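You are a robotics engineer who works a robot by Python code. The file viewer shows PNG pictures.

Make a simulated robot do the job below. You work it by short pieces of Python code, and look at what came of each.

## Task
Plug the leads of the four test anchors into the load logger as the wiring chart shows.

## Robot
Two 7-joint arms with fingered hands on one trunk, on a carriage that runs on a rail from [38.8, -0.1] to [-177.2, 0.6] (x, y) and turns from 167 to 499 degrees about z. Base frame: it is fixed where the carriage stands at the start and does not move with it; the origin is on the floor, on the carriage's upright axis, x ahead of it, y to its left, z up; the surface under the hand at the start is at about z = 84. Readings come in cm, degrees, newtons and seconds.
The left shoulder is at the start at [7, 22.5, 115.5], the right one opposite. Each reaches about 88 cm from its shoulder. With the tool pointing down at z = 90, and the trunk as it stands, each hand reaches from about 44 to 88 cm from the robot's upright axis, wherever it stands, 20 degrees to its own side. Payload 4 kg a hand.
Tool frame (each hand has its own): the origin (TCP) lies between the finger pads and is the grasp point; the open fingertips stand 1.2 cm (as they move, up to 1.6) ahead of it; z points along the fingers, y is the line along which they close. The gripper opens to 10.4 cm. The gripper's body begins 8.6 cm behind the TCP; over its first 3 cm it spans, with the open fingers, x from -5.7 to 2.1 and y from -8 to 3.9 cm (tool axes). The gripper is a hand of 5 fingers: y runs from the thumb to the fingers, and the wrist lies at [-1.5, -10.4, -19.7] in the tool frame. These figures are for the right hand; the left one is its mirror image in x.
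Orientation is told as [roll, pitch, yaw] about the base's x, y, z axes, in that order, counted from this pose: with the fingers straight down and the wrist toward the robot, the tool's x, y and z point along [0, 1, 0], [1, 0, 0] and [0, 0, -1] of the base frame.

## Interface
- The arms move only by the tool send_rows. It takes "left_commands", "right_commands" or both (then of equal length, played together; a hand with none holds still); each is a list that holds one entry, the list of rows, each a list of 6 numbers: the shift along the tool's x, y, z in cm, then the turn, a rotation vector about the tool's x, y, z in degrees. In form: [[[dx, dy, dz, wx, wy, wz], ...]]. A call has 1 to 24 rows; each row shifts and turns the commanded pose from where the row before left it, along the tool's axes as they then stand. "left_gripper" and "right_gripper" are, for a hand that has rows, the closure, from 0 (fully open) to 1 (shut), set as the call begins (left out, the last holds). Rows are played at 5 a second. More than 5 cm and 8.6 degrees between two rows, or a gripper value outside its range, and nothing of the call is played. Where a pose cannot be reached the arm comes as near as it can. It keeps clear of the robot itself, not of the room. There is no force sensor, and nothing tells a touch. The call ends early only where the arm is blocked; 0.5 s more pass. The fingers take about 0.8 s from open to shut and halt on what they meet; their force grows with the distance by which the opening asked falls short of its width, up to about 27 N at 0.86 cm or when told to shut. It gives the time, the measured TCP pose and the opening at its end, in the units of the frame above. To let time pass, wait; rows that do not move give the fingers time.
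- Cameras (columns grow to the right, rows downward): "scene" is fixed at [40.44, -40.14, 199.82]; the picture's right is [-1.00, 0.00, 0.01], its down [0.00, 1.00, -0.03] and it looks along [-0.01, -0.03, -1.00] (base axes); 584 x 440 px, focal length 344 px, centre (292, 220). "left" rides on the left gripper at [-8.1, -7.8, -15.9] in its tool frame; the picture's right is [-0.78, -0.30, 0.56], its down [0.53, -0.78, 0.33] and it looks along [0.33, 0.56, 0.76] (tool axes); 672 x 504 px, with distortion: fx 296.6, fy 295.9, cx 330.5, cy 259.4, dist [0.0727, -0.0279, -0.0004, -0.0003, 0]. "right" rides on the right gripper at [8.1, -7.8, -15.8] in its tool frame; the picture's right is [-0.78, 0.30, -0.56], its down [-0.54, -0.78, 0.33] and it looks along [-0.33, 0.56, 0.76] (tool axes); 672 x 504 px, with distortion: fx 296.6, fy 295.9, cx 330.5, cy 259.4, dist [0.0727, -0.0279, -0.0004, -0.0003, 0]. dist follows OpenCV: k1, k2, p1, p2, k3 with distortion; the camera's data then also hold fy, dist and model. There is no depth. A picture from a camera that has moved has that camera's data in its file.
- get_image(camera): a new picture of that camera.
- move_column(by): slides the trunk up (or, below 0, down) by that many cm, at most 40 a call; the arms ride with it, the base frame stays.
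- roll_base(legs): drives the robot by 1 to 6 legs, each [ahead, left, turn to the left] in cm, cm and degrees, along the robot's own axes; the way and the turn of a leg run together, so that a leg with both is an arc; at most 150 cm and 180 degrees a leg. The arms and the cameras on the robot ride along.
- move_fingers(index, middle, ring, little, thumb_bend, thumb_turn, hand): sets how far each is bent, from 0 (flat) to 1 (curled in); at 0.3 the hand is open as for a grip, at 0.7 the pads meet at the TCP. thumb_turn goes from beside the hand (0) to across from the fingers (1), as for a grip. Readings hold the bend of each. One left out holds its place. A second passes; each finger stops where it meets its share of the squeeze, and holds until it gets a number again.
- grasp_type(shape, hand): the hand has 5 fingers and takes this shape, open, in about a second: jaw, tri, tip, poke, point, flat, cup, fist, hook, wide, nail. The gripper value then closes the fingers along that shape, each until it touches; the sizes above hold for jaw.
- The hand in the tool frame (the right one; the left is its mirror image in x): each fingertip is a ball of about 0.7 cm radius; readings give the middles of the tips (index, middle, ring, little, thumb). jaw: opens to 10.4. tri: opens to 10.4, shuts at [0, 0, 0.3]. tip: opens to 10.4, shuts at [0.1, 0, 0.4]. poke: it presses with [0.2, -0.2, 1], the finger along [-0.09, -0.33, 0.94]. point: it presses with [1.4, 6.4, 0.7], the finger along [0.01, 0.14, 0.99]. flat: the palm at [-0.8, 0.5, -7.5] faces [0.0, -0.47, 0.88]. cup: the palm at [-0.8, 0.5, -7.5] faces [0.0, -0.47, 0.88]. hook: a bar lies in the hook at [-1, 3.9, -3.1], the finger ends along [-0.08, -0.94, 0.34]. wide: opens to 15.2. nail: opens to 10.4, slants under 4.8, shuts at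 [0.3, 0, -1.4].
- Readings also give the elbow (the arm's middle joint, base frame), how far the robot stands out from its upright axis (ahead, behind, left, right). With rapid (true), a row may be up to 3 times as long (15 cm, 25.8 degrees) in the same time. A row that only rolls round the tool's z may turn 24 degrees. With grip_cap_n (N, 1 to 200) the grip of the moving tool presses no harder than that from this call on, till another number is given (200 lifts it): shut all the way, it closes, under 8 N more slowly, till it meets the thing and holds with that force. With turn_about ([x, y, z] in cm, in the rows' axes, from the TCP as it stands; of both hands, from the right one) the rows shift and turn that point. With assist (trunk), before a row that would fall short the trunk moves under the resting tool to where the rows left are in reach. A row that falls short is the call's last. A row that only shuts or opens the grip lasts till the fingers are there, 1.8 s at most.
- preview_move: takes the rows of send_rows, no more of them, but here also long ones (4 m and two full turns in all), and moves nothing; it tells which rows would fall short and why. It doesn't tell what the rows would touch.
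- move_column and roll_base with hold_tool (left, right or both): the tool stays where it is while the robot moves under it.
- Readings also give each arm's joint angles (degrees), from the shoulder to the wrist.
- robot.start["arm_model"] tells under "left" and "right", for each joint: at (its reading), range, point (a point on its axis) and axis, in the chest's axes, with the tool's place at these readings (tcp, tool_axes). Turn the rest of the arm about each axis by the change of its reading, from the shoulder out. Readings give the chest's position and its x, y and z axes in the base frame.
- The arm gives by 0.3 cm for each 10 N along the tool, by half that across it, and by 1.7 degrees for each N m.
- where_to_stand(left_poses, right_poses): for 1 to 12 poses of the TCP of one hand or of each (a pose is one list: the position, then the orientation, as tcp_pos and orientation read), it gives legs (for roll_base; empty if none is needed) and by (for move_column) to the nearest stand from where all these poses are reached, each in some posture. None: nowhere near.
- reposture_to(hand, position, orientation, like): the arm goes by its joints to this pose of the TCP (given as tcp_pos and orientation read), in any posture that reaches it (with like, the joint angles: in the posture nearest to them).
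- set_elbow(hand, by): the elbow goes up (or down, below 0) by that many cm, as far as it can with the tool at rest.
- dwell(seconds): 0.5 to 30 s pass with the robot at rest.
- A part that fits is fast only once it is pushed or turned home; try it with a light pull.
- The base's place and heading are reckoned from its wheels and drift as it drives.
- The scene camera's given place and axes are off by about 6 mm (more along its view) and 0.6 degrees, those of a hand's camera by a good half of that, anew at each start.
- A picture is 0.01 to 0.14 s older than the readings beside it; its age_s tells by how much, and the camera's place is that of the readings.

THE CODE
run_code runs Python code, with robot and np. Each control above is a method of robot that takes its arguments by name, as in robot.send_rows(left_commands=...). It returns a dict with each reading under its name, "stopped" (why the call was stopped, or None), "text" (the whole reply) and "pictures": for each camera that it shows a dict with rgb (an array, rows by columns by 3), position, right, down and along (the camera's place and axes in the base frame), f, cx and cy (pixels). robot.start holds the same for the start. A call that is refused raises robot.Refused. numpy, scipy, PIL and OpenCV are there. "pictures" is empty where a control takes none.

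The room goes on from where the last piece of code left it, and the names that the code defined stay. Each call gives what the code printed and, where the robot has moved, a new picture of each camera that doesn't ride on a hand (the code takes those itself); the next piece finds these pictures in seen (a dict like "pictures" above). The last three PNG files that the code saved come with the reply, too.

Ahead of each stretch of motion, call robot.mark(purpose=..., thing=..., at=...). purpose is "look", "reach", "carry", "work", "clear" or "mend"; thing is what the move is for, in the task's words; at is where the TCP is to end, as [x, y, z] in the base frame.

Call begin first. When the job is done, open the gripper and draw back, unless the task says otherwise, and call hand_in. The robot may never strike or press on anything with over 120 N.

Request:
begin()

```text
The code runs in /workdir/runs/start0.
time_s: 0.0
left_tcp_pos: [51.45, -8.38, 130.08]
left_orientation: [0.0, 0.1, 0.0]
left_gripper_width: 10.37
left_shape: jaw
left_bend: [0.3, 0.3, 0.3, 0.3, 0.3, 0.97]
left_fingertips: [[-0.66, 5.82, 0.26], [1.07, 5.89, 0.35], [2.81, 5.96, 0.0], [4.31, 5.66, -1.89], [0.06, -5.85, 0.22]]
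left_joint angles: [115.2, -3.6, -58.0, 69.5, 65.4, -115.2, 64.1]
left_elbow: [37.33, 18.51, 130.74]
right_tcp_pos: [36.78, -45.85, 119.6]
right_orientation: [-0.1, 0.0, 0.0]
right_gripper_width: 10.36
right_shape: jaw
right_bend: [0.3, 0.3, 0.3, 0.3, 0.3, 0.97]
right_fingertips: [[0.56, 5.81, 0.26], [-1.13, 5.9, 0.43], [-2.76, 5.88, -0.02], [-4.31, 5.68, -1.93], [-0.03, -5.82, 0.2]]
right_joint angles: [13.3, 84.7, 40.8, 113.5, 92.3, -107.5, 21.0]
right_elbow: [8.78, -56.57, 113.83]
trunk travel left (down, up): [-65.0, 29.0]
robot x, y, heading: [0.06, -0.07, -0.0]
stands out: [60.9, 199.2, 28.6, 62.9]
chest position: [0.09, -0.02, 115.53]
chest axes: [[1.0, 0.0, 0.0], [0.0, 1.0, 0.0], [0.0, 0.0, 1.0]]
at 0 s; pictures: scene
```

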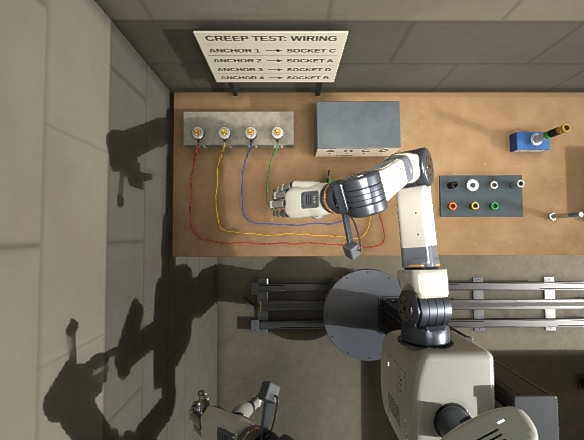

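```python
import numpy as np, cv2, json
from PIL import Image
print(robot.start.keys())
print(robot.start['arm_model'])
P={}
for c in ['scene','left','right']:
    r=robot.get_image(camera=c)
    print(r.keys())
    p=r['pictures'][c]; P[c]=p
    print({k:v for k,v in p.items() if k!='rgb'})
    im=Image.fromarray(p['rgb'])
    if c=='scene':
        im=im.crop((160,10,480,280)).resize((1280,1080),Image.LANCZOS)
    else: im=im.resize((1344,1008),Image.LANCZOS)
    im.save(f'{c}0.png')
```

```text
dict_keys(['stopped', 'text', 'time_s', 'left_tcp_pos', 'left_orientation', 'left_gripper_width', 'left_shape', 'left_bend', 'left_fingertips', 'left_joint angles', 'left_elbow', 'right_tcp_pos', 'right_orientation', 'right_gripper_width', 'right_shape', 'right_bend', 'right_fingertips', 'right_joint angles', 'right_elbow', 'trunk travel left (down, up)', 'robot x, y, heading', 'stands out', 'chest position', 'chest axes', 'pictures', 'arm_model'])
{'left': {'at': [115.23, -3.55, -57.98, 69.46, 65.41, -115.17, 64.14], 'range': [[-66.0, 170.0], [-23.0, 147.0], [-147.0, 147.0], [2.0, 144.0], [-164.0, 164.0], [-115.0, 115.0], [-172.0, 172.0]], 'point': [[7.0, 15.5, 0.0], [7.0, 22.5, 0.0], [16.21, 21.87, 4.34], [37.15, 18.7, 15.38], [39.65, 10.84, 21.77], [40.97, -6.88, 34.33], [44.28, -6.87, 29.94]], 'axis': [[0.0, -1.0, 0.0], [-0.4262, 0.0, 0.9046], [-0.9029, 0.062, -0.4254], [0.3316, -0.5292, -0.781], [-0.0606, 0.8142, -0.5774], [-0.7181, -0.4374, -0.5413], [-0.6017, -0.0007, 0.7987]], 'slides': [False, False, False, False, False, False, False], 'tcp': [51.41, -8.37, 14.61], 'tool_axes': [[-0.0014, 1.0, -0.0002], [1.0, 0.0014, -0.0002], [-0.0002, -0.0002, -1.0]]}, 'right': {'at': [13.26, 84.69, 40.81, 113.49, 92.32, -107.47, 20.96], 'range': [[-66.0, 170.0], [-23.0, 147.0], [-147.0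, 147.0], [2.0, 144.0], [-164.0, 164.0], [-115.0, 115.0], [-172.0, 172.0]], 'point': [[7.0, -15.5, 0.0], [7.0, -22.5, 0.0], [7.21, -32.66, -0.92], [8.89, -56.48, -1.45], [14.83, -54.86, 6.98], [26.37, -47.43, 23.87], [29.68, -47.42, 19.48]], 'axis': [[0.0, -1.0, 0.0], [-0.9733, 0.0, -0.2295], [0.0212, -0.9957, -0.0901], [-0.8091, -0.07, 0.5835], [0.5302, 0.3414, 0.7761], [0.2861, -0.9337, 0.2153], [0.6022, 0.0004, -0.7984]], 'slides': [False, False, False, False, False, False, False], 'tcp': [36.82, -45.92, 4.15], 'tool_axes': [[-0.0005, 1.0, 0.0002], [1.0, 0.0005, 0.0004], [0.0004, 0.0002, -1.0]]}}
dict_keys(['stopped', 'text', 'taken', 'pictures'])
{'position': array([ 40.44, -40.14, 199.82]), 'right': array([-1.    ,  0.0034,  0.0065]), 'down': array([ 0.0032,  0.9994, -0.034 ]), 'along': array([-0.0067, -0.034 , -0.9994]), 'f': 344.5, 'cx': 292.0, 'cy': 220.0, 'age_s': 0.059}
dict_keys(['stopped', 'text', 'taken', 'pictures'])
{'position': array([ 43.54, -16.53, 145.99]), 'right': array([-0.295 , -0.7764, -0.557 ]), 'down': array([-0.7774,  0.5339, -0.3325]), 'along': array([ 0.5555,  0.3349, -0.7611]), 'f': 296.6, 'cx': 330.5, 'cy': 259.4, 'fy': 295.9, 'dist': array([ 0.0727, -0.0279, -0.0004, -0.0003,  0.    ]), 'model': 'radial', 'age_s': 0.02}
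dict_keys(['stopped', 'text', 'taken', 'pictures'])
{'position': array([ 28.88, -37.71, 135.7 ]), 'right': array([ 0.2961, -0.7763,  0.5566]), 'down': array([-0.7765, -0.5349, -0.333 ]), 'along': array([ 0.5562, -0.3335, -0.7612]), 'f': 296.6, 'cx': 330.5, 'cy': 259.4, 'fy': 295.9, 'dist': array([ 0.0727, -0.0279, -0.0004, -0.0003,  0.    ]), 'model': 'radial', 'age_s': 0.048}
at 0 s; pictures: scene0.png, left0.png, right0.png
```

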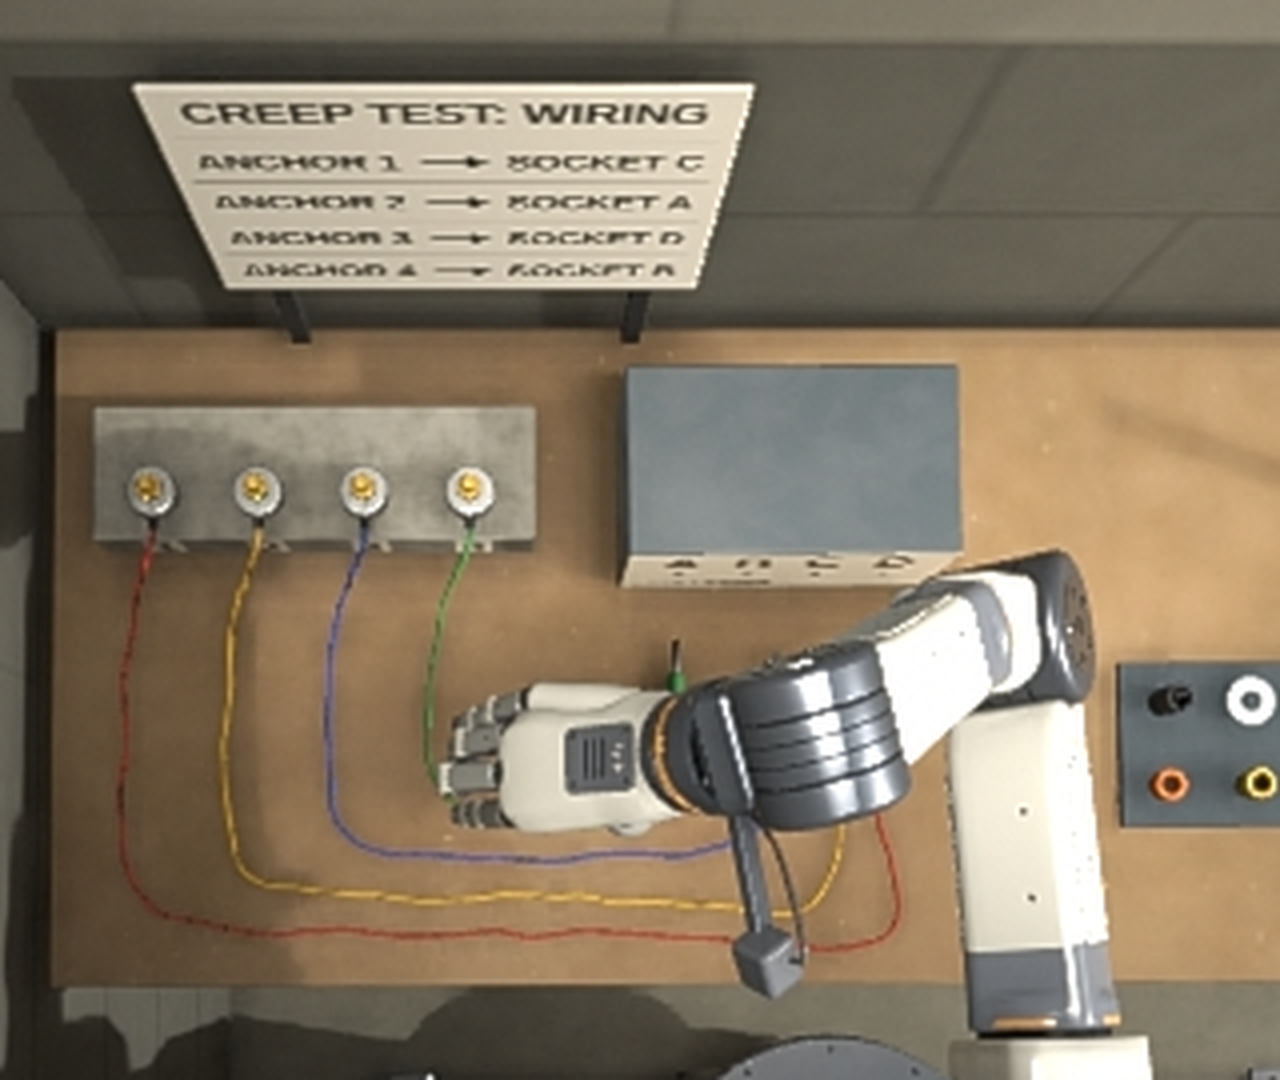

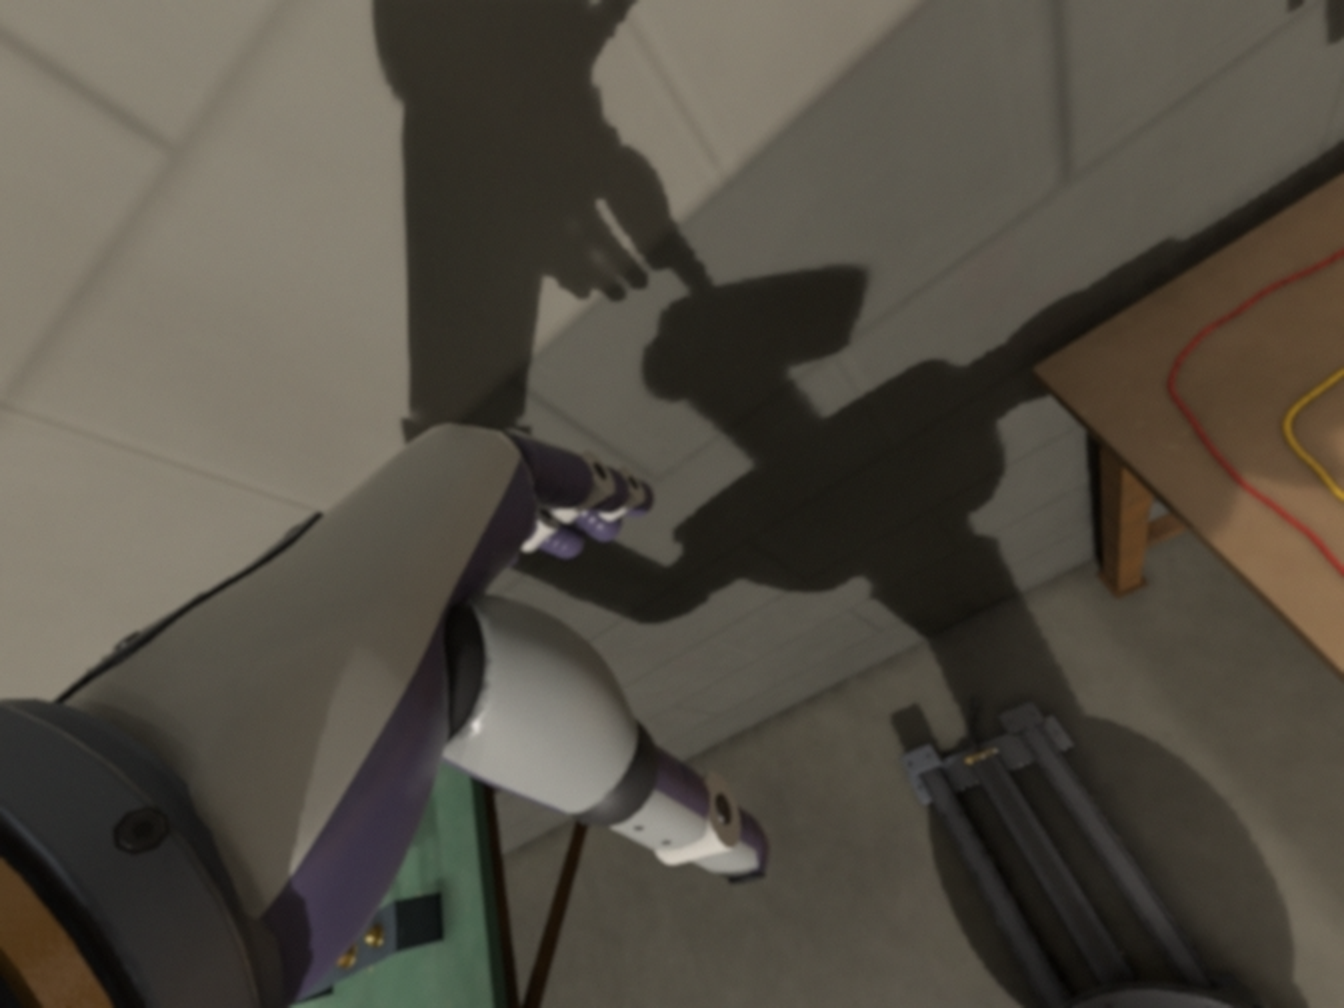

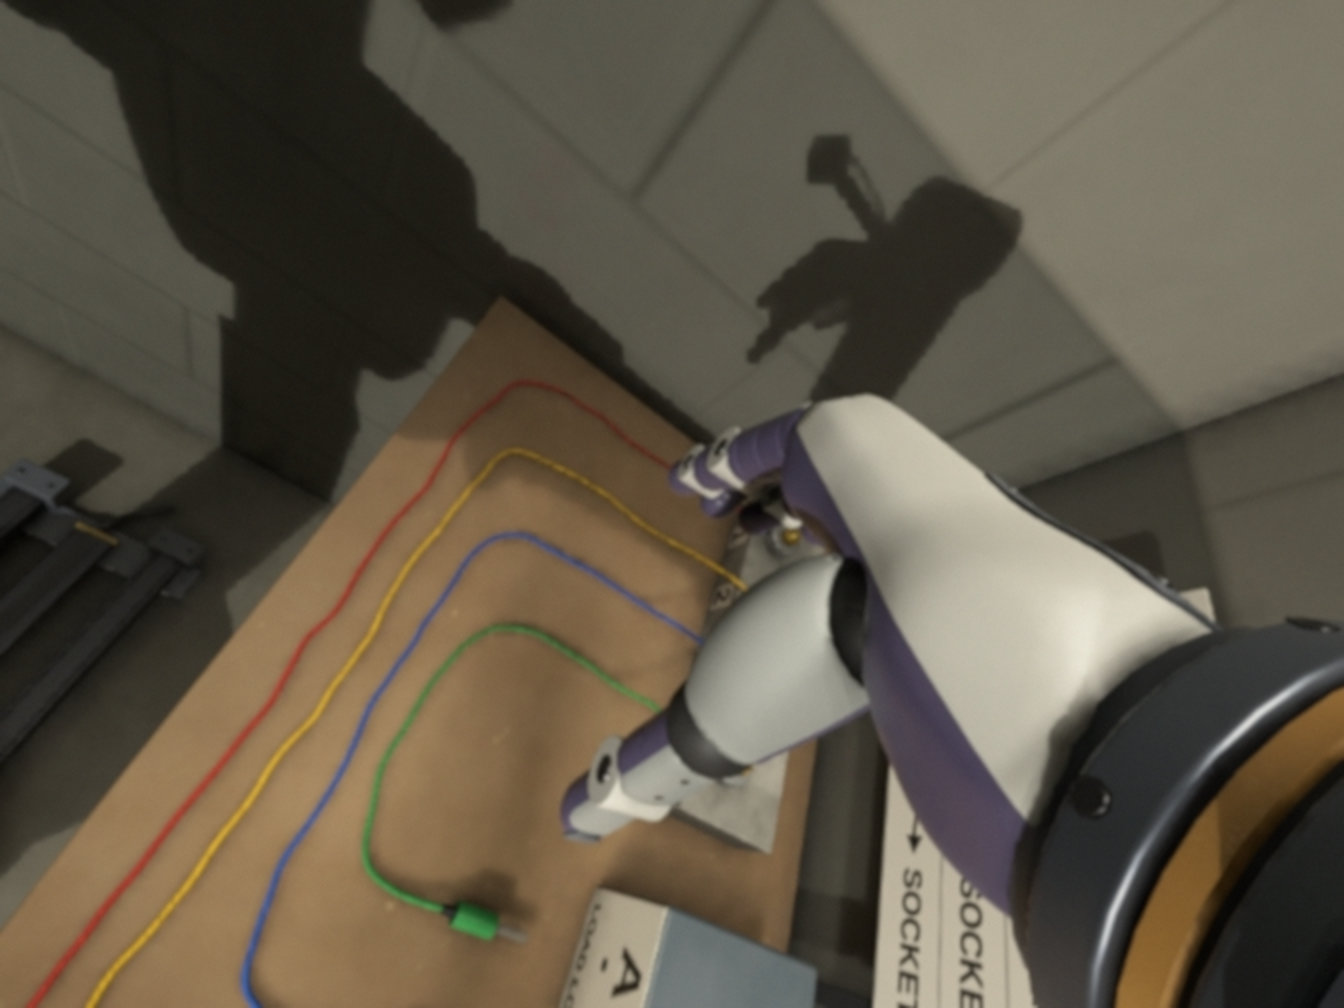

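```python
from scipy.spatial.transform import Rotation as Rot
def ray(p,u,v):
    if 'dist' in p:
        K=np.array([[p['f'],0,p['cx']],[0,p['fy'],p['cy']],[0,0,1.]])
        x,y=cv2.undistortPoints(np.array([[[u,v]]],float),K,np.array(p['dist']))[0,0]
    else:
        x=(u-p['cx'])/p['f'];y=(v-p['cy'])/p['f']
    d=x*np.array(p['right'])+y*np.array(p['down'])+np.array(p['along'])
    return np.array(p['position']),d/np.linalg.norm(d)
def hit(p,u,v,val,ax=2):
    o,d=ray(p,u,v); return o+d*(val-o[ax])/d[ax]
def proj(p,X):
    X=np.atleast_2d(X)-np.array(p['position'])
    c=np.stack([X@p['right'],X@p['down'],X@p['along']],1)
    if 'dist' in p:
        K=np.array([[p['f'],0,p['cx']],[0,p['fy'],p['cy']],[0,0,1.]])
        return cv2.projectPoints(c,np.zeros(3),np.zeros(3),K,np.array(p['dist']))[0][:,0]
    return np.stack([c[:,0]/c[:,2]*p['f']+p['cx'],c[:,1]/c[:,2]*p['f']+p['cy']],1)
def tri(obs):
    A=np.zeros((3,3));b=np.zeros(3);R=[]
    for p,u,v in obs:
        o,d=ray(p,u,v);M=np.eye(3)-np.outer(d,d);A+=M;b+=M@o;R.append((o,M))
    X=np.linalg.solve(A,b)
    return X,[float(np.linalg.norm(M@(X-o))) for o,M in R]
def crop(p,box,s,name,grid=0):
    im=p['rgb'][box[1]:box[3],box[0]:box[2]]
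    im=cv2.resize(im,None,fx=s,fy=s,interpolation=cv2.INTER_CUBIC).copy()
    if grid:
        for u in range((box[0]+grid-1)//grid*grid,box[2],grid):
            x=int((u-box[0]+.5)*s);cv2.line(im,(x,0),(x,10),(255,255,0),1);cv2.putText(im,str(u),(x+2,22),0,0.45,(255,255,0),1)
        for v in range((box[1]+grid-1)//grid*grid,box[3],grid):
            y=int((v-box[1]+.5)*s);cv2.line(im,(0,y),(10,y),(255,255,0),1);cv2.putText(im,str(v),(12,y+4),0,0.45,(255,255,0),1)
    Image.fromarray(im).save(name)
np.set_printoptions(precision=2,suppress=True)
S=P['scene']
for n,(u,v) in dict(tl=(173,92),bl=(172,256),lf_l=(315,156),lf_r=(400,156),gpin=(329,170),gbody=(329,180),a1=(198,141),a4=(278,141),redc=(380,215),yelc=(370,217),redU=(280,244)).items():
    print(n,hit(S,u,v,84))
print(tri([(S,328.6,169.7),(P['right'],263,469.5)]))
print(tri([(S,172.5,256),(P['right'],251,148)]))
print(tri([(S,315,156),(P['right'],300,445)]))
print(tri([(S,316,147.5),(P['right'],334,453)]))
print(tri([(S,316.5,101),(P['right'],407,484)]))
crop(S,(170,90,410,200),6,'a.png',10)
crop(P['right'],(200,400,420,504),6,'b.png',10)
crop(P['right'],(320,230,420,340),8,'c.png',10)
```

```text
tl [ 79.97 -87.74  84.  ]
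bl [ 79.84 -32.16  84.  ]
lf_l [ 31.8  -65.74  84.  ]
lf_r [  2.95 -65.69  84.  ]
gpin [ 27.09 -60.97  84.  ]
gbody [ 27.11 -57.57  84.  ]
a1 [ 71.39 -70.93  84.  ]
a4 [ 44.32 -70.89  84.  ]
redc [  9.99 -45.67  84.  ]
yelc [ 13.37 -45.01  84.  ]
redU [ 43.72 -36.04  84.  ]
(array([ 27.3 , -60.5 ,  87.66]), [0.35266013113204103, 0.3526601311320514])
(array([ 79.85, -32.59,  83.51]), [0.46025763159719446, 0.4602576315972025])
(array([ 31.66, -65.15,  87.38]), [0.4183761313377917, 0.4183761313378046])
(array([ 31.93, -65.95,  95.53]), [0.4319749368655635, 0.43197493686558414])
(array([ 31.87, -80.22,  95.58]), [0.24697024961009903, 0.24697024961009575])
at 0 s; pictures: a.png, b.png, c.png
```

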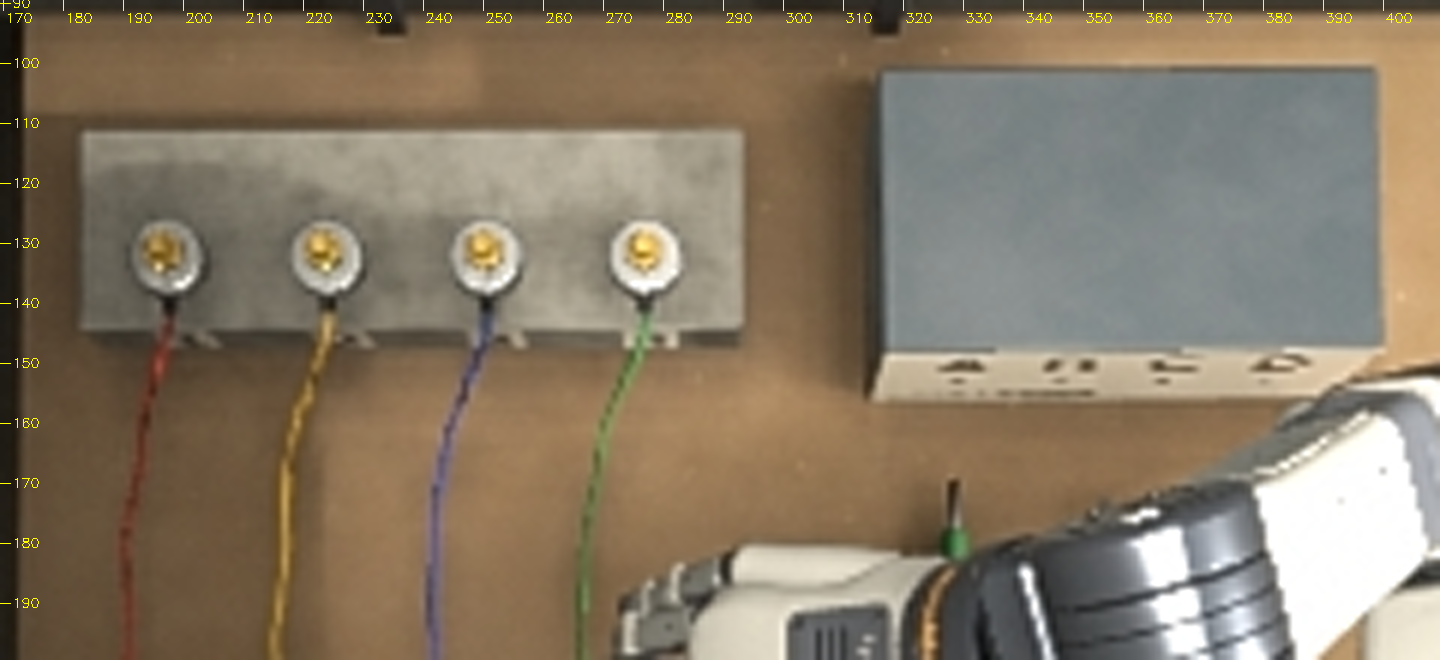

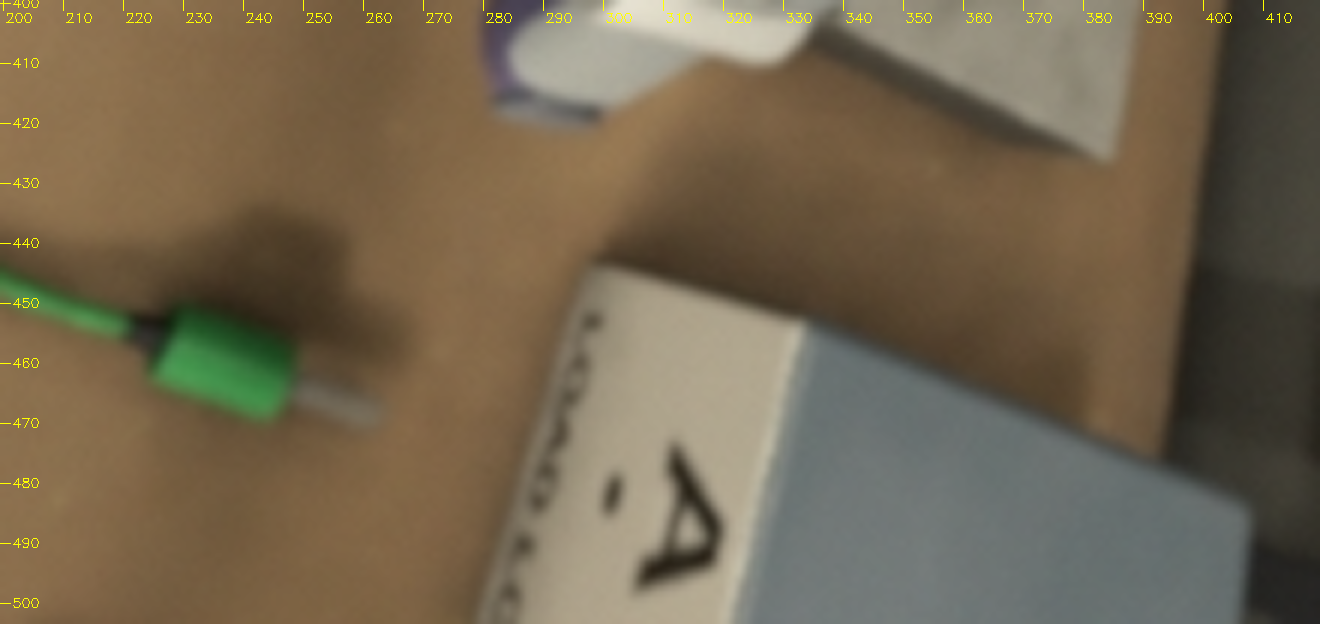

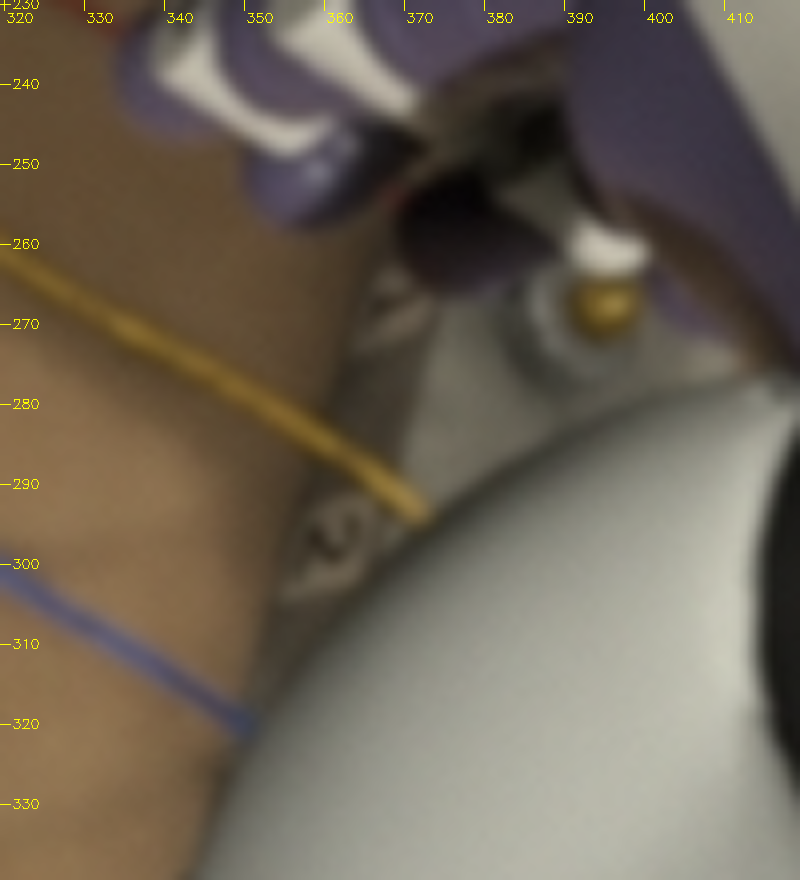

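```python
crop(S,(380,80,584,290),5,'a.png',20)
crop(S,(150,240,584,440),3,'b.png',20)
crop(S,(185,25,355,90),8,'c.png',0)
AM=robot.start['arm_model']
def fk(hand,q):
    m=AM[hand]; T=np.eye(4); pts=[];axs=[]
    for i in range(7):
        a=np.array(m['axis'][i]);a=a/np.linalg.norm(a);p=np.array(m['point'][i])
        pts.append(T[:3,:3]@p+T[:3,3]);axs.append(T[:3,:3]@a)
        R=Rot.from_rotvec(a*np.radians(q[i]-m['at'][i])).as_matrix()
        Ti=np.eye(4);Ti[:3,:3]=R;Ti[:3,3]=p-R@p
        T=T@Ti
    return T[:3,:3]@np.array(m['tcp'])+T[:3,3], T[:3,:3]@np.array(m['tool_axes']).T, np.array(pts),np.array(axs)
R0=np.array([[0,1,0],[1,0,0],[0,0,-1.]]).T
def o2R(o): return Rot.from_euler('xyz',o,degrees=True).as_matrix()@R0
def R2o(R): return Rot.from_matrix(R@R0.T).as_euler('xyz',degrees=True)
for nm,(u,v) in dict(tray1=(440,176),tray2=(522,216),blue=(530,140),lever=(565,128),ball=(552,215)).items(): print(nm,hit(S,u,v,84))
```

```text
tray1 [-10.53 -58.84  84.  ]
tray2 [-38.08 -45.19  84.  ]
blue [-41.5  -71.09  84.  ]
lever [-53.61 -75.2   84.  ]
ball [-48.28 -45.49  84.  ]
at 0 s; pictures: a.png, b.png, c.png
```

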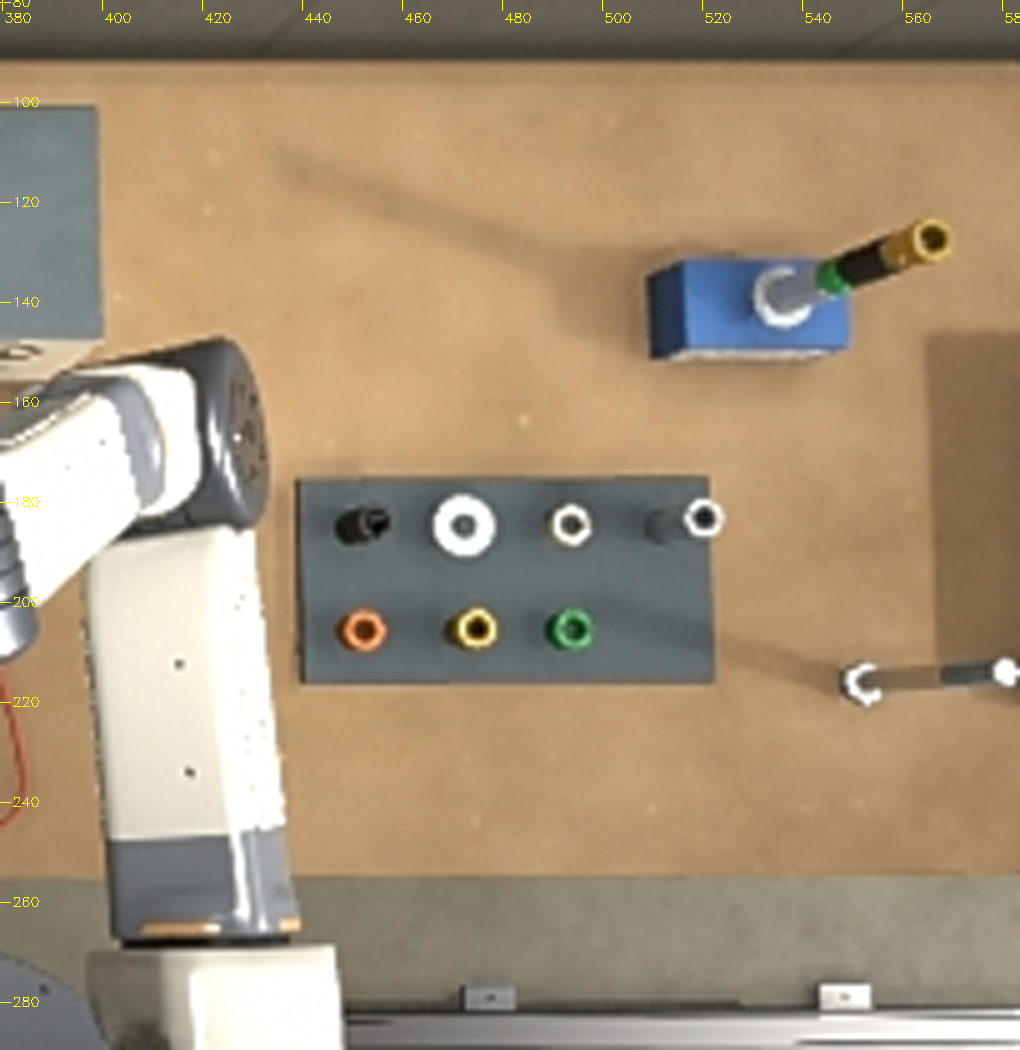

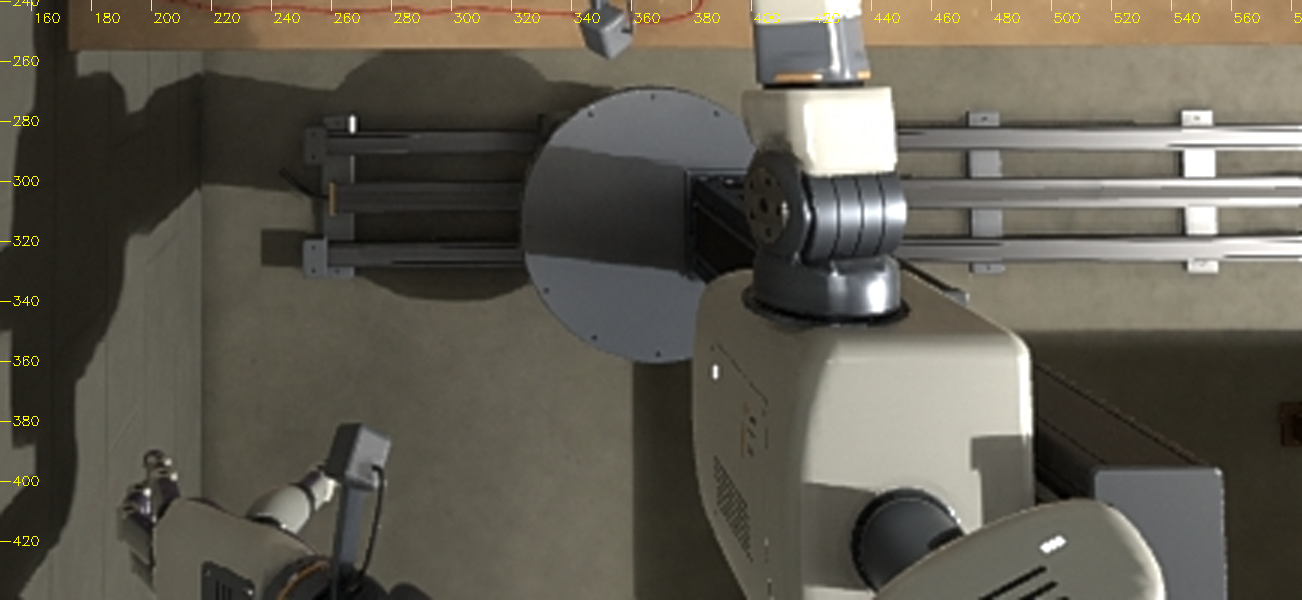

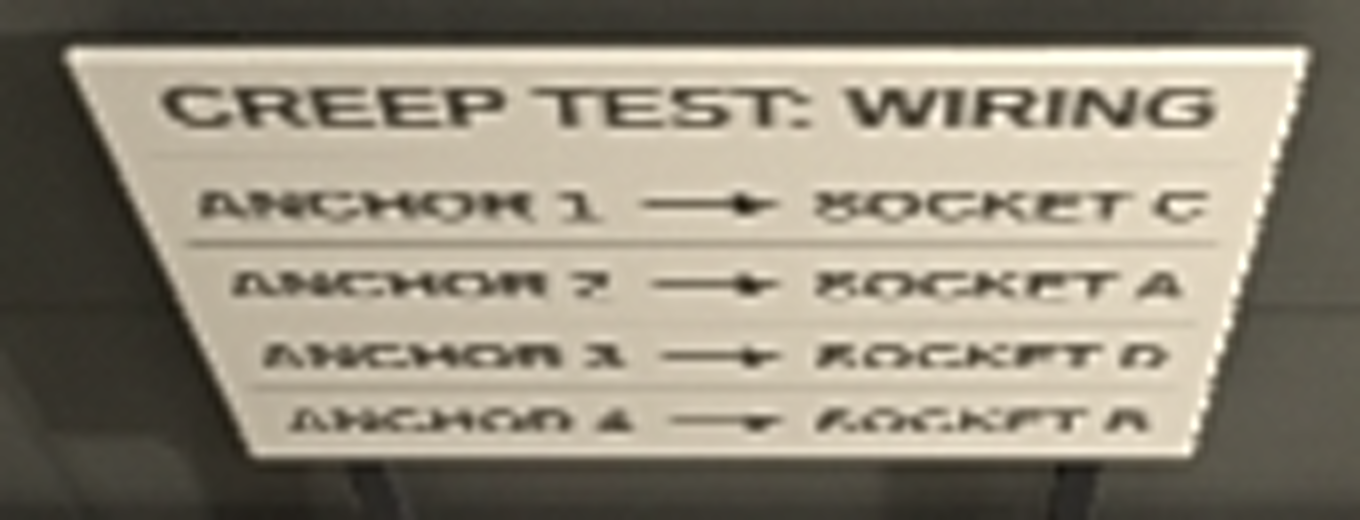

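```python
from scipy.optimize import least_squares
def chestT(x,h,z,y=0): return np.array([x,y,z]),Rot.from_euler('z',h,degrees=True).as_matrix()
def ik(hand,pos,R,ch,q0,w=1e-3):
    c,Rc=ch; pl=Rc.T@(np.array(pos)-c); Rl=Rc.T@R
    rg=np.array(AM[hand]['range'])
    q0=np.clip(q0,rg[:,0]+.5,rg[:,1]-.5)
    def f(q):
        p,Rr,_,_=fk(hand,q)
        return np.r_[p-pl,20*Rot.from_matrix(Rr@Rl.T).as_rotvec(),w*(q-q0)]
    s=least_squares(f,q0,bounds=(rg[:,0],rg[:,1]))
    p,Rr,pts,_=fk(hand,s.x)
    return s.x,np.linalg.norm(s.fun[:6]),(Rc@pts.T).T+c
def RB(t,yaw=0):  # right hand, index side toward logger, leaning back by t
    t=np.radians(t); z=np.array([0,-np.sin(t),-np.cos(t)]);y=np.array([-1.,0,0]);x=np.cross(y,z)
    return Rot.from_euler('z',yaw,degrees=True).as_matrix()@np.stack([x,y,z],1)
def RC(t,yaw=0):
    t=np.radians(t); z=np.array([0,-np.sin(t),-np.cos(t)]);y=np.array([1.,0,0]);x=np.cross(y,z)
    return Rot.from_euler('z',yaw,degrees=True).as_matrix()@np.stack([x,y,z],1)
np.set_printoptions(precision=1,suppress=True,linewidth=160)
for name,hand,R,xr,h in [('B right','right',RB(25),35,-90),('B right','right',RB(25),35,-110),('B right','right',RB(25),25,-90),('C right','right',RC(45),15,-90),('B left','left',RC(25),-5,-90)]:
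  for z in [115.5,125]:
    print(name,xr,h,z)
    for pos in [(27,-57,85),(9,-63,90)]:
        for q0 in [[30,30,0,90,0,0,0],[30,40,30,90,90,-60,60],[30,40,30,90,-90,60,-60]]:
            q,e,pts=ik(hand,pos,R,chestT(xr,h,z),np.array(q0,float))
            print('  ',pos,q,round(e,2),'elbow',pts[3])
```

```text
B right 35 -90 115.5
   (27, -57, 85) [  23.2  -23.   -20.6   90.8  -58.8 -106.8  101. ] 0.0 elbow [ 26.4 -20.9  87.7]
   (27, -57, 85) [  27.5  -14.2  -29.5   90.8  -46.8 -115.   107.6] 0.0 elbow [ 21.8 -23.7  87.3]
   (27, -57, 85) [  76.    13.1  -95.2   90.8 -133.2  115.    -6.8] 0.0 elbow [  6.7 -39.5 107.2]
   (9, -63, 90) [ 34.6 -23.   11.1  95.1 -60.6 -90.5  74.3] 0.0 elbow [ 25.4 -26.5  90.7]
   (9, -63, 90) [  38.4   11.4  -23.9   95.1  -20.9 -115.   102.6] 0.0 elbow [  6.5 -29.3  90.4]
   (9, -63, 90) [  59.3   33.   -61.    95.  -159.1  115.   -43.6] 0.0 elbow [ -4.5 -32.9 101.3]
B right 35 -90 125
   (27, -57, 85) [ 17.  -23.  -17.2  81.7 -59.3 -94.3 110.6] 0.0 elbow [ 26.3 -17.9  95.8]
   (27, -57, 85) [  32.8    0.8  -49.8   81.7  -19.  -113.6  134.5] 0.0 elbow [ 13.6 -26.5  97.1]
   (27, -57, 85) [  51.7   10.1  -77.7   81.7 -164.   114.2  -21.1] 0.0 elbow [  8.4 -33.8 104.4]
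   (9, -63, 90) [ 27.1 -21.9  12.4  88.6 -58.7 -80.3  83.5] 0.0 elbow [ 24.8 -23.2  97.6]
   (9, -63, 90) [  34.2   17.2  -33.4   88.5  -12.9 -105.7  117.5] 0.0 elbow [  3.5 -26.8  98.8]
   (9, -63, 90) [  52.    31.5  -64.6   88.5 -164.   105.1  -38.8] 0.0 elbow [ -3.7 -31.1 107.2]
B right 35 -110 115.5
   (27, -57, 85) [  40.2  -23.   -51.6   69.5  -26.9 -112.   120.8] 0.0 elbow [ 18.2 -23.4  92.9]
   (27, -57, 85) [  48.4  -18.   -62.5   69.5   -9.5 -115.   130.8] 0.0 elbow [ 14.6 -26.   95.1]
   (27, -57, 85) [  61.1  -13.7  -78.8   69.5 -164.   114.2  -34.1] 0.0 elbow [ 11.  -29.3 100.1]
   (9, -63, 90) [ 41.8 -23.  -16.4  72.5 -45.  -95.5  91. ] 0.0 elbow [ 16.9 -24.4  93.6]
   (9, -63, 90) [  54.8   -2.9  -48.4   72.5   -6.6 -106.7  114. ] 0.0 elbow [  4.7 -26.7  97. ]
   (9, -63, 90) [  66.     4.2  -67.6   72.5 -164.   105.5  -51.4] 0.0 elbow [  0.1 -28.2 102.3]
B right 35 -110 125
   (27, -57, 85) [ 34.2 -23.  -51.9  58.8 -29.8 -99.6 127.8] 0.0 elbow [ 19.1 -21.1 100.3]
   (27, -57, 85) [  40.6  -19.2  -62.6   58.8  -15.7 -102.5  134.7] 0.0 elbow [ 16.3 -23.2 101.6]
   (27, -57, 85) [  56.   -15.1  -86.7   58.8 -164.   102.4  -28.6] 0.0 elbow [ 12.4 -27.8 107. ]
   (9, -63, 90) [ 35.3 -23.  -14.3  65.1 -48.3 -83.8  97.9] 0.0 elbow [ 17.7 -22.  100.7]
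   (9, -63, 90) [ 46.8  -4.3 -48.   65.1 -12.7 -95.6 117.7] 0.0 elbow [  6.5 -24.3 102.8]
   (9, -63, 90) [  61.5    3.6  -75.6   65.1 -164.    95.   -44.6] 0.0 elbow [  1.  -27.2 109.2]
B right 25 -90 115.5
   (27, -57, 85) [  32.3  -23.   -35.4   76.   -46.  -115.   118.8] 0.63 elbow [ 16.9 -24.8  90.3]
   (27, -57, 85) [  32.3  -23.   -35.4   76.   -46.  -115.   118.8] 0.63 elbow [ 16.9 -24.8  90.3]
   (27, -57, 85) [  76.3   -3.7  -95.9   74.5 -130.9  115.    -6.2] 0.0 elbow [  6.7 -39.8 107.3]
   (9, -63, 90) [  33.9  -23.    -4.8   88.8  -59.7 -100.6   88.1] 0.0 elbow [ 15.9 -26.1  90.7]
   (9, -63, 90) [  38.4   -5.4  -23.5   88.8  -36.8 -115.   101.5] 0.0 elbow [  6.5 -29.4  90.2]
   (9, -63, 90) [  73.8   22.6  -81.6   88.8 -143.2  115.   -26. ] 0.0 elbow [ -8.7 -38.  106.8]
B right 25 -90 125
   (27, -57, 85) [  28.2  -23.   -34.2   64.4  -45.6 -104.9  128.6] 0.0 elbow [ 16.8 -23.   98.6]
   (27, -57, 85) [  39.8  -12.   -56.9   64.4  -15.  -113.3  143.7] 0.0 elbow [ 11.2 -28.9 100.4]
   (27, -57, 85) [  53.7   -6.5  -79.4   64.4 -164.   113.2  -19.2] 0.0 elbow [  8.3 -34.3 105.4]
   (9, -63, 90) [ 26.7 -23.   -2.2  82.2 -59.8 -89.3  96.9] 0.0 elbow [ 15.9 -22.8  98. ]
   (9, -63, 90) [  39.2    7.7  -42.4   82.1  -14.3 -110.9  125.1] 0.0 elbow [ -0.7 -29.6  99.7]
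   (9, -63, 90) [  55.5   18.5  -69.7   82.1 -164.   110.6  -33.1] 0.0 elbow [ -6.5 -34.5 107. ]
C right 15 -90 115.5
   (27, -57, 85) [ 41.4   8.5 -58.8  96.8  22.9 -56.7 -37.8] 0.0 elbow [-10.8 -30.2  90.8]
   (27, -57, 85) [ 47.8  11.7 -66.7  96.8  24.4 -53.7 -29.4] 0.0 elbow [-12.6 -32.5  93.5]
   (27, -57, 85) [  25.5   -5.8  -37.9   96.8 -164.    64.3  117.7] 0.0 elbow [ -2.8 -22.9  85.7]
   (9, -63, 90) [ 44.8  30.7 -46.5 101.8  51.2 -54.4 -55.8] 0.0 elbow [-23.6 -29.1  95.2]
   (9, -63, 90) [ 44.4  30.3 -45.9 101.8  51.1 -54.8 -56.2] 0.0 elbow [-23.4 -29.   95. ]
   (9, -63, 90) [  27.8  -23.    10.1  101.8 -163.    90.4   73. ] 0.0 elbow [  5.5 -23.4  88.6]
C right 15 -90 125
   (27, -57, 85) [ 35.2   8.3 -62.   86.6  18.2 -43.1 -39.1] 0.0 elbow [-10.7 -27.3  97.8]
   (27, -57, 85) [ 40.2  10.6 -68.8  86.6  18.  -41.4 -31. ] 0.0 elbow [-11.9 -29.3  99.7]
   (27, -57, 85) [  19.2   -5.3  -37.6   86.6 -164.    49.9  111.5] 0.01 elbow [ -3.1 -19.6  93.7]
   (9, -63, 90) [ 40.   31.2 -53.7  94.1  49.2 -40.6 -59. ] 0.0 elbow [-23.7 -27.1 102.8]
   (9, -63, 90) [ 38.3  30.  -51.   94.1  48.9 -42.1 -60.9] 0.0 elbow [-23.2 -26.7 102.1]
   (9, -63, 90) [  20.8  -23.    13.1   94.2 -160.    79.    63.4] 0.0 elbow [  5.4 -20.   96.3]
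B left -5 -90 115.5
   (27, -57, 85) [ 23.7 -23.   17.9 107.1 -55.6 -82.9  66.8] 0.0 elbow [  4.8 -21.4  87.4]
   (27, -57, 85) [  27.5   27.7  -26.8  107.1   -8.1 -113.   112.7] 0.0 elbow [ 32.5 -22.7  89.3]
   (27, -57, 85) [  43.7   43.6  -53.   107.1 -164.   111.5  -43.8] 0.0 elbow [ 39.8 -25.7  97.7]
   (9, -63, 90) [  34.4  -23.    -7.7   86.8  -59.  -102.6   91. ] 0.0 elbow [  4.  -26.3  90.9]
   (9, -63, 90) [  38.8   -8.1  -24.    86.8  -38.7 -115.   102.5] 0.0 elbow [ 11.9 -29.4  90.5]
   (9, -63, 90) [  75.2   19.7  -83.5   86.8 -141.4  115.   -24. ] 0.0 elbow [ 27.1 -38.7 107.4]
B left -5 -90 125
   (27, -57, 85) [ 17.4 -23.   21.3  98.1 -54.5 -70.3  75.9] 0.0 elbow [  4.9 -18.2  95.4]
   (27, -57, 85) [ 18.8  22.8 -24.8  98.1 -15.4 -99.3 115.6] 0.0 elbow [ 29.9 -18.9  95.6]
   (27, -57, 85) [  44.    43.6  -67.1   98.1 -164.    99.1  -32.8] 0.0 elbow [ 39.6 -25.5 106.9]
   (9, -63, 90) [ 27.2 -23.   -5.2  80.2 -59.3 -91.3  99.8] 0.0 elbow [  4.  -23.1  98.1]
   (9, -63, 90) [  40.3    5.6  -44.1   80.2  -14.3 -111.5  126.8] 0.0 elbow [ 19.4 -30.1 100. ]
   (9, -63, 90) [  56.1   15.7  -70.5   80.2 -164.   111.2  -32.1] 0.0 elbow [ 24.9 -35.  107. ]
at 0 s; pictures: none, as the robot has not moved
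```

```python
import time
def ik_margin(hand,pos,R,ch,q0):
    c,Rc=ch; pl=Rc.T@(np.array(pos)-c); Rl=Rc.T@R
    rg=np.array(AM[hand]['range']);mid=rg.mean(1);hw=(rg[:,1]-rg[:,0])/2
    def f(q):
        p,Rr,_,_=fk(hand,q)
        return np.r_[p-pl,20*Rot.from_matrix(Rr@Rl.T).as_rotvec(),0.05*((q-mid)/hw)**4]
    s=least_squares(f,np.clip(q0,rg[:,0]+1,rg[:,1]-1),bounds=(rg[:,0],rg[:,1]),max_nfev=60,x_scale=30)
    p,Rr,pts,_=fk(hand,s.x)
    return s.x,np.linalg.norm(s.fun[:6]),(Rc@pts.T).T+c,np.min(np.minimum(s.x-rg[:,0],rg[:,1]-s.x))
t0=time.time()
for xr,h in [(36,-90),(36,-70),(36,-50),(28,-70)]:
  for z in [125,135,142]:
    print(xr,h,z)
    for pos in [(27,-57,85),(27,-63,90),(9,-63,90)]:
        q,e,pts,m=ik_margin('right',pos,RB(25),chestT(xr,h,z),np.array([30,0,-30,80,-20,-90,110.]))
        print('  ',pos,q,round(e,2),'elbow',pts[3],round(m))
print(time.time()-t0)
```

```text
36 -90 125
   (27, -57, 85) [  21.6  -10.9  -29.8   83.   -43.5 -104.2  117.8] 0.0 elbow [ 20.9 -20.9  94.8] 11
   (27, -63, 90) [  34.4  -11.   -29.2   74.2  -37.4 -106.2  116.7] 0.0 elbow [ 20.9 -27.2  98.6] 9
   (9, -63, 90) [ 26.3  -2.   -7.9  88.9 -38.6 -95.1  96. ] 0.0 elbow [ 15.  -23.8  95.4] 20
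36 -90 135
   (27, -57, 85) [ 22.5  -6.9 -36.5  67.3 -35.5 -94.4 133.2] 0.0 elbow [ 18.8 -21.3 104.6] 16
   (27, -63, 90) [ 34.2  -6.9 -38.2  60.5 -27.9 -96.3 131.6] 0.0 elbow [ 18.8 -27.2 108.1] 16
   (9, -63, 90) [ 23.4   3.8 -15.7  76.6 -32.3 -85.9 111.3] 0.0 elbow [ 11.8 -22.3 104.6] 27
36 -90 142
   (27, -57, 85) [ 29.3  -4.2 -51.8  50.3 -21.1 -87.  148.7] 0.0 elbow [ 17.5 -24.6 113.1] 19
   (27, -63, 90) [ 37.9  -6.8 -48.5  44.3 -18.9 -86.6 143.3] 0.0 elbow [ 19.  -28.7 116.3] 16
   (9, -63, 90) [ 24.1   4.4 -19.3  63.7 -31.7 -77.  120.6] 0.0 elbow [ 11.5 -22.6 111.8] 27
36 -70 125
   (27, -57, 85) [   9.6   -8.9   -5.3  101.5  -53.  -101.8  108.6] 0.0 elbow [ 24.9 -19.5  92.2] 13
   (27, -63, 90) [  21.5   -9.5   -0.3   95.4  -53.9 -102.8  102. ] 0.0 elbow [ 27.4 -25.7  94.5] 12
   (9, -63, 90) [ 14.6   2.4  17.8 106.  -40.1 -95.   87.2] 0.0 elbow [ 18.9 -24.8  92.6] 20
36 -70 135
   (27, -57, 85) [  7.3  -3.8  -8.8  86.8 -46.3 -93.2 124.3] 0.0 elbow [ 21.8 -19.3 101.6] 19
   (27, -63, 90) [ 17.2  -4.   -4.9  83.4 -46.1 -95.2 117.5] 0.0 elbow [ 23.7 -24.6 103.2] 19
   (9, -63, 90) [  7.5   8.8  10.5  94.1 -33.3 -86.6 104.9] 0.0 elbow [ 14.2 -22.1 102. ] 28
36 -70 142
   (27, -57, 85) [  9.   -1.1 -12.3  72.9 -42.8 -86.2 135.5] 0.0 elbow [ 20.7 -20.7 108.7] 22
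   (27, -63, 90) [ 17.3  -1.2  -8.4  71.2 -42.3 -88.2 128.2] 0.0 elbow [ 22.3 -25.2 110.1] 22
   (9, -63, 90) [  6.2  17.6  -1.5  82.4 -25.7 -82.  121.4] 0.0 elbow [  9.5 -22.9 110. ] 33
36 -50 125
   (27, -57, 85) [  0.2  -7.8  18.1 116.  -51.6 -99.9 103.7] 0.0 elbow [ 27.6 -18.8  91.2] 15
   (27, -63, 90) [ 14.4  -7.9  25.8 111.6 -56.1 -98.9  92.4] 0.0 elbow [ 32.7 -25.1  92.7] 15
   (9, -63, 90) [ -3.   12.5  40.1 116.7 -26.7 -99.1  90.5] 0.0 elbow [ 16.5 -25.2  92. ] 16
36 -50 135
   (27, -57, 85) [ -5.   -1.8  13.2 101.1 -44.2 -92.4 121.7] 0.0 elbow [ 23.1 -18.7 101. ] 21
   (27, -63, 90) [  6.1  -3.   21.2  99.5 -47.7 -92.5 109.9] 0.0 elbow [ 27.6 -23.4 101.4] 20
   (9, -63, 90) [-12.9  16.7  30.7 104.4 -21.  -88.6 110.7] 0.0 elbow [ 11.5 -22.5 103.2] 26
36 -50 142
   (27, -57, 85) [ -4.9   1.9   9.5  87.8 -41.1 -85.9 133.2] 0.0 elbow [ 21.5 -20.1 108. ] 25
   (27, -63, 90) [  3.4   2.3  15.8  88.  -42.2 -87.8 122.8] 0.0 elbow [ 24.4 -24.  108.2] 25
   (9, -63, 90) [-13.5  17.4  25.9  92.9 -21.8 -79.6 119.8] 0.0 elbow [ 11.2 -22.5 110.3] 35
28 -70 125
   (27, -57, 85) [  15.4  -12.6  -13.    91.3  -54.6 -106.4  117. ] 0.0 elbow [ 20.3 -21.6  93.6] 9
   (27, -63, 90) [  26.7  -12.7   -8.1   85.2  -54.4 -107.1  111.4] 0.0 elbow [ 22.2 -27.3  96.3] 8
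   (9, -63, 90) [ 17.4  -5.   10.8 103.4 -49.  -97.2  91.9] 0.0 elbow [ 15.8 -24.7  93.2] 18
28 -70 135
   (27, -57, 85) [ 14.4  -7.8 -16.7  76.3 -46.6 -97.7 132.5] 0.0 elbow [ 17.6 -22.1 102.9] 15
   (27, -63, 90) [ 23.9  -7.7 -12.9  72.6 -45.7 -99.2 126.4] 0.0 elbow [ 19.2 -27.  105. ] 15
   (9, -63, 90) [ 11.1   6.1   0.   91.5 -36.8 -92.9 112.5] 0.0 elbow [  8.7 -23.5 102.2] 22
28 -70 142
   (27, -57, 85) [ 16.9  -6.2 -19.6  61.2 -42.6 -89.7 143.3] 0.0 elbow [ 17.3 -23.7 110.3] 17
   (27, -63, 90) [ 25.1  -5.3 -17.   59.2 -40.6 -91.7 137.3] 0.0 elbow [ 18.3 -28.1 112.2] 18
   (9, -63, 90) [ 10.6   8.4  -4.   79.7 -34.5 -85.2 122.9] 0.0 elbow [  7.5 -23.6 109.3] 30
7.9894983768463135
at 0 s; pictures: none, as the robot has not moved
```

```python
def unit(v): v=np.array(v,float); return v/np.linalg.norm(v)
CAM={}
for h in ['left','right']:
    Rt=o2R(robot.start[h+'_orientation']); t=np.array(robot.start[h+'_tcp_pos']); p=P[h]
    Rc=np.stack([p['right'],p['down'],p['along']],1)
    CAM[h]=(Rt.T@(p['position']-t),Rt.T@Rc)
    print(h,CAM[h])
def fakecam(h,t,R):
    c,Rc=CAM[h]; M=R@Rc
    d=dict(P[h]); d.update(position=t+R@c,right=M[:,0],down=M[:,1],along=M[:,2]); return d
handL=np.array([[x,y,z] for x in(-2.4,5.8) for y,z in[(-6.8,1),(7.4,1),(7,-5),(-8,-9),(4,-10),(-14,-18),(-6,-23)]]+[[-10.5,-7.8,-16],[-8,-10.5,-16],[-8,-7.8,-13],[-8,-5,-16]])
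poly=np.array([(0,335),(200,195),(275,200),(345,245),(345,330),(400,420),(380,460),(220,504),(0,504)],np.int32)
tg=np.array([[27,-65.5,89.5],[9,-65.5,89.5],[27,-55,85],[9,-55,85],[27,-60,92]])
rng=np.random.default_rng(0)
res=[]
ch=chestT(36,-90,135.5)
for i in range(30000):
    C=np.array([rng.uniform(44,58),rng.uniform(-58,-44),rng.uniform(92,106)])
    a=unit(np.array([21,-63,89])-C)
    u,v=rng.uniform(100,640),rng.uniform(30,470)
    dc=unit([(u-330)/296,(v-259)/296,1]); dt=CAM['left'][1]@dc
    R=Rot.from_rotvec(a*rng.uniform(-np.pi,np.pi)).as_matrix()@Rot.align_vectors([a],[dt])[0].as_matrix()
    t=C-R@CAM['left'][0]
    H=t+handL@R.T
    if H[:,2].min()<88 or H[:,0].min()<42 or H[:,0].max()>72: continue
    if ((H[:,1]<-64)&(H[:,2]<99)).any() or H[:,1].min()<-78: continue
    px=proj(fakecam('left',t,R),tg)
    if (px<15).any() or (px[:,0]>657).any() or (px[:,1]>490).any(): continue
    if any(cv2.pointPolygonTest(poly,(float(a_),float(b_)),False)>=0 for a_,b_ in px): continue
    W=t+R@np.array([1.5,-10.4,-19.7])
    if np.linalg.norm(W-[58.5,-7,135.5])>63: continue
    d=C-np.array([18,-65.5,89.5])
    res.append((np.linalg.norm(d)+0.5*np.degrees(np.arctan2(d[2],d[0])),C,t,R,px))
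res.sort(key=lambda r:r[0]);print(len(res))
for r in res[:14]:
    q,e,pts,m=ik_margin('left',r[2],r[3],ch,np.array([30,10,-40,50,20,-40,0.]))
    print(round(r[0],1),'cam',r[1],'tcp',r[2],'ori',R2o(r[3]),'px',r[4][:2].ravel(),q,round(e,1),pts[3],round(m))
print(robot.where_to_stand(right_poses=[[27,-57,85,*R2o(RB(25))],[9,-63,90,*R2o(RB(25))]]))
```

```text
left (array([ -8.2,  -7.9, -15.9]), array([[-0.8,  0.5,  0.3],
       [-0.3, -0.8,  0.6],
       [ 0.6,  0.3,  0.8]]))
right (array([  8.1,  -7.9, -16.1]), array([[-0.8, -0.5, -0.3],
       [ 0.3, -0.8,  0.6],
       [-0.6,  0.3,  0.8]]))
2
56.5 cam [ 57.5 -45.5 103.8] tcp [ 49.8 -61.7  96.1] ori [ -11.4  -41.4 -131. ] px [475.9 234.1 533.7 171.7] [ 15.9  17.3  -7.5  76.9  92.9 -48.4 -69.8] 0.0 [ 68.4 -17.8 104.8] 40
57.1 cam [ 57.7 -44.5 103.9] tcp [ 50.3 -57.2  91. ] ori [  17.4    1.6 -179.1] px [244.9 180.9 225.6 103.7] [ 40.   36.8 -55.7  83.3  76.1 -52.6 -68.1] 0.0 [ 77.6 -26.  114.6] 60
{'stopped': None, 'text': 'legs: []\nby: 0.0', 'legs': [], 'by': 0.0, 'pictures': {}}
at 0 s; pictures: scene
```

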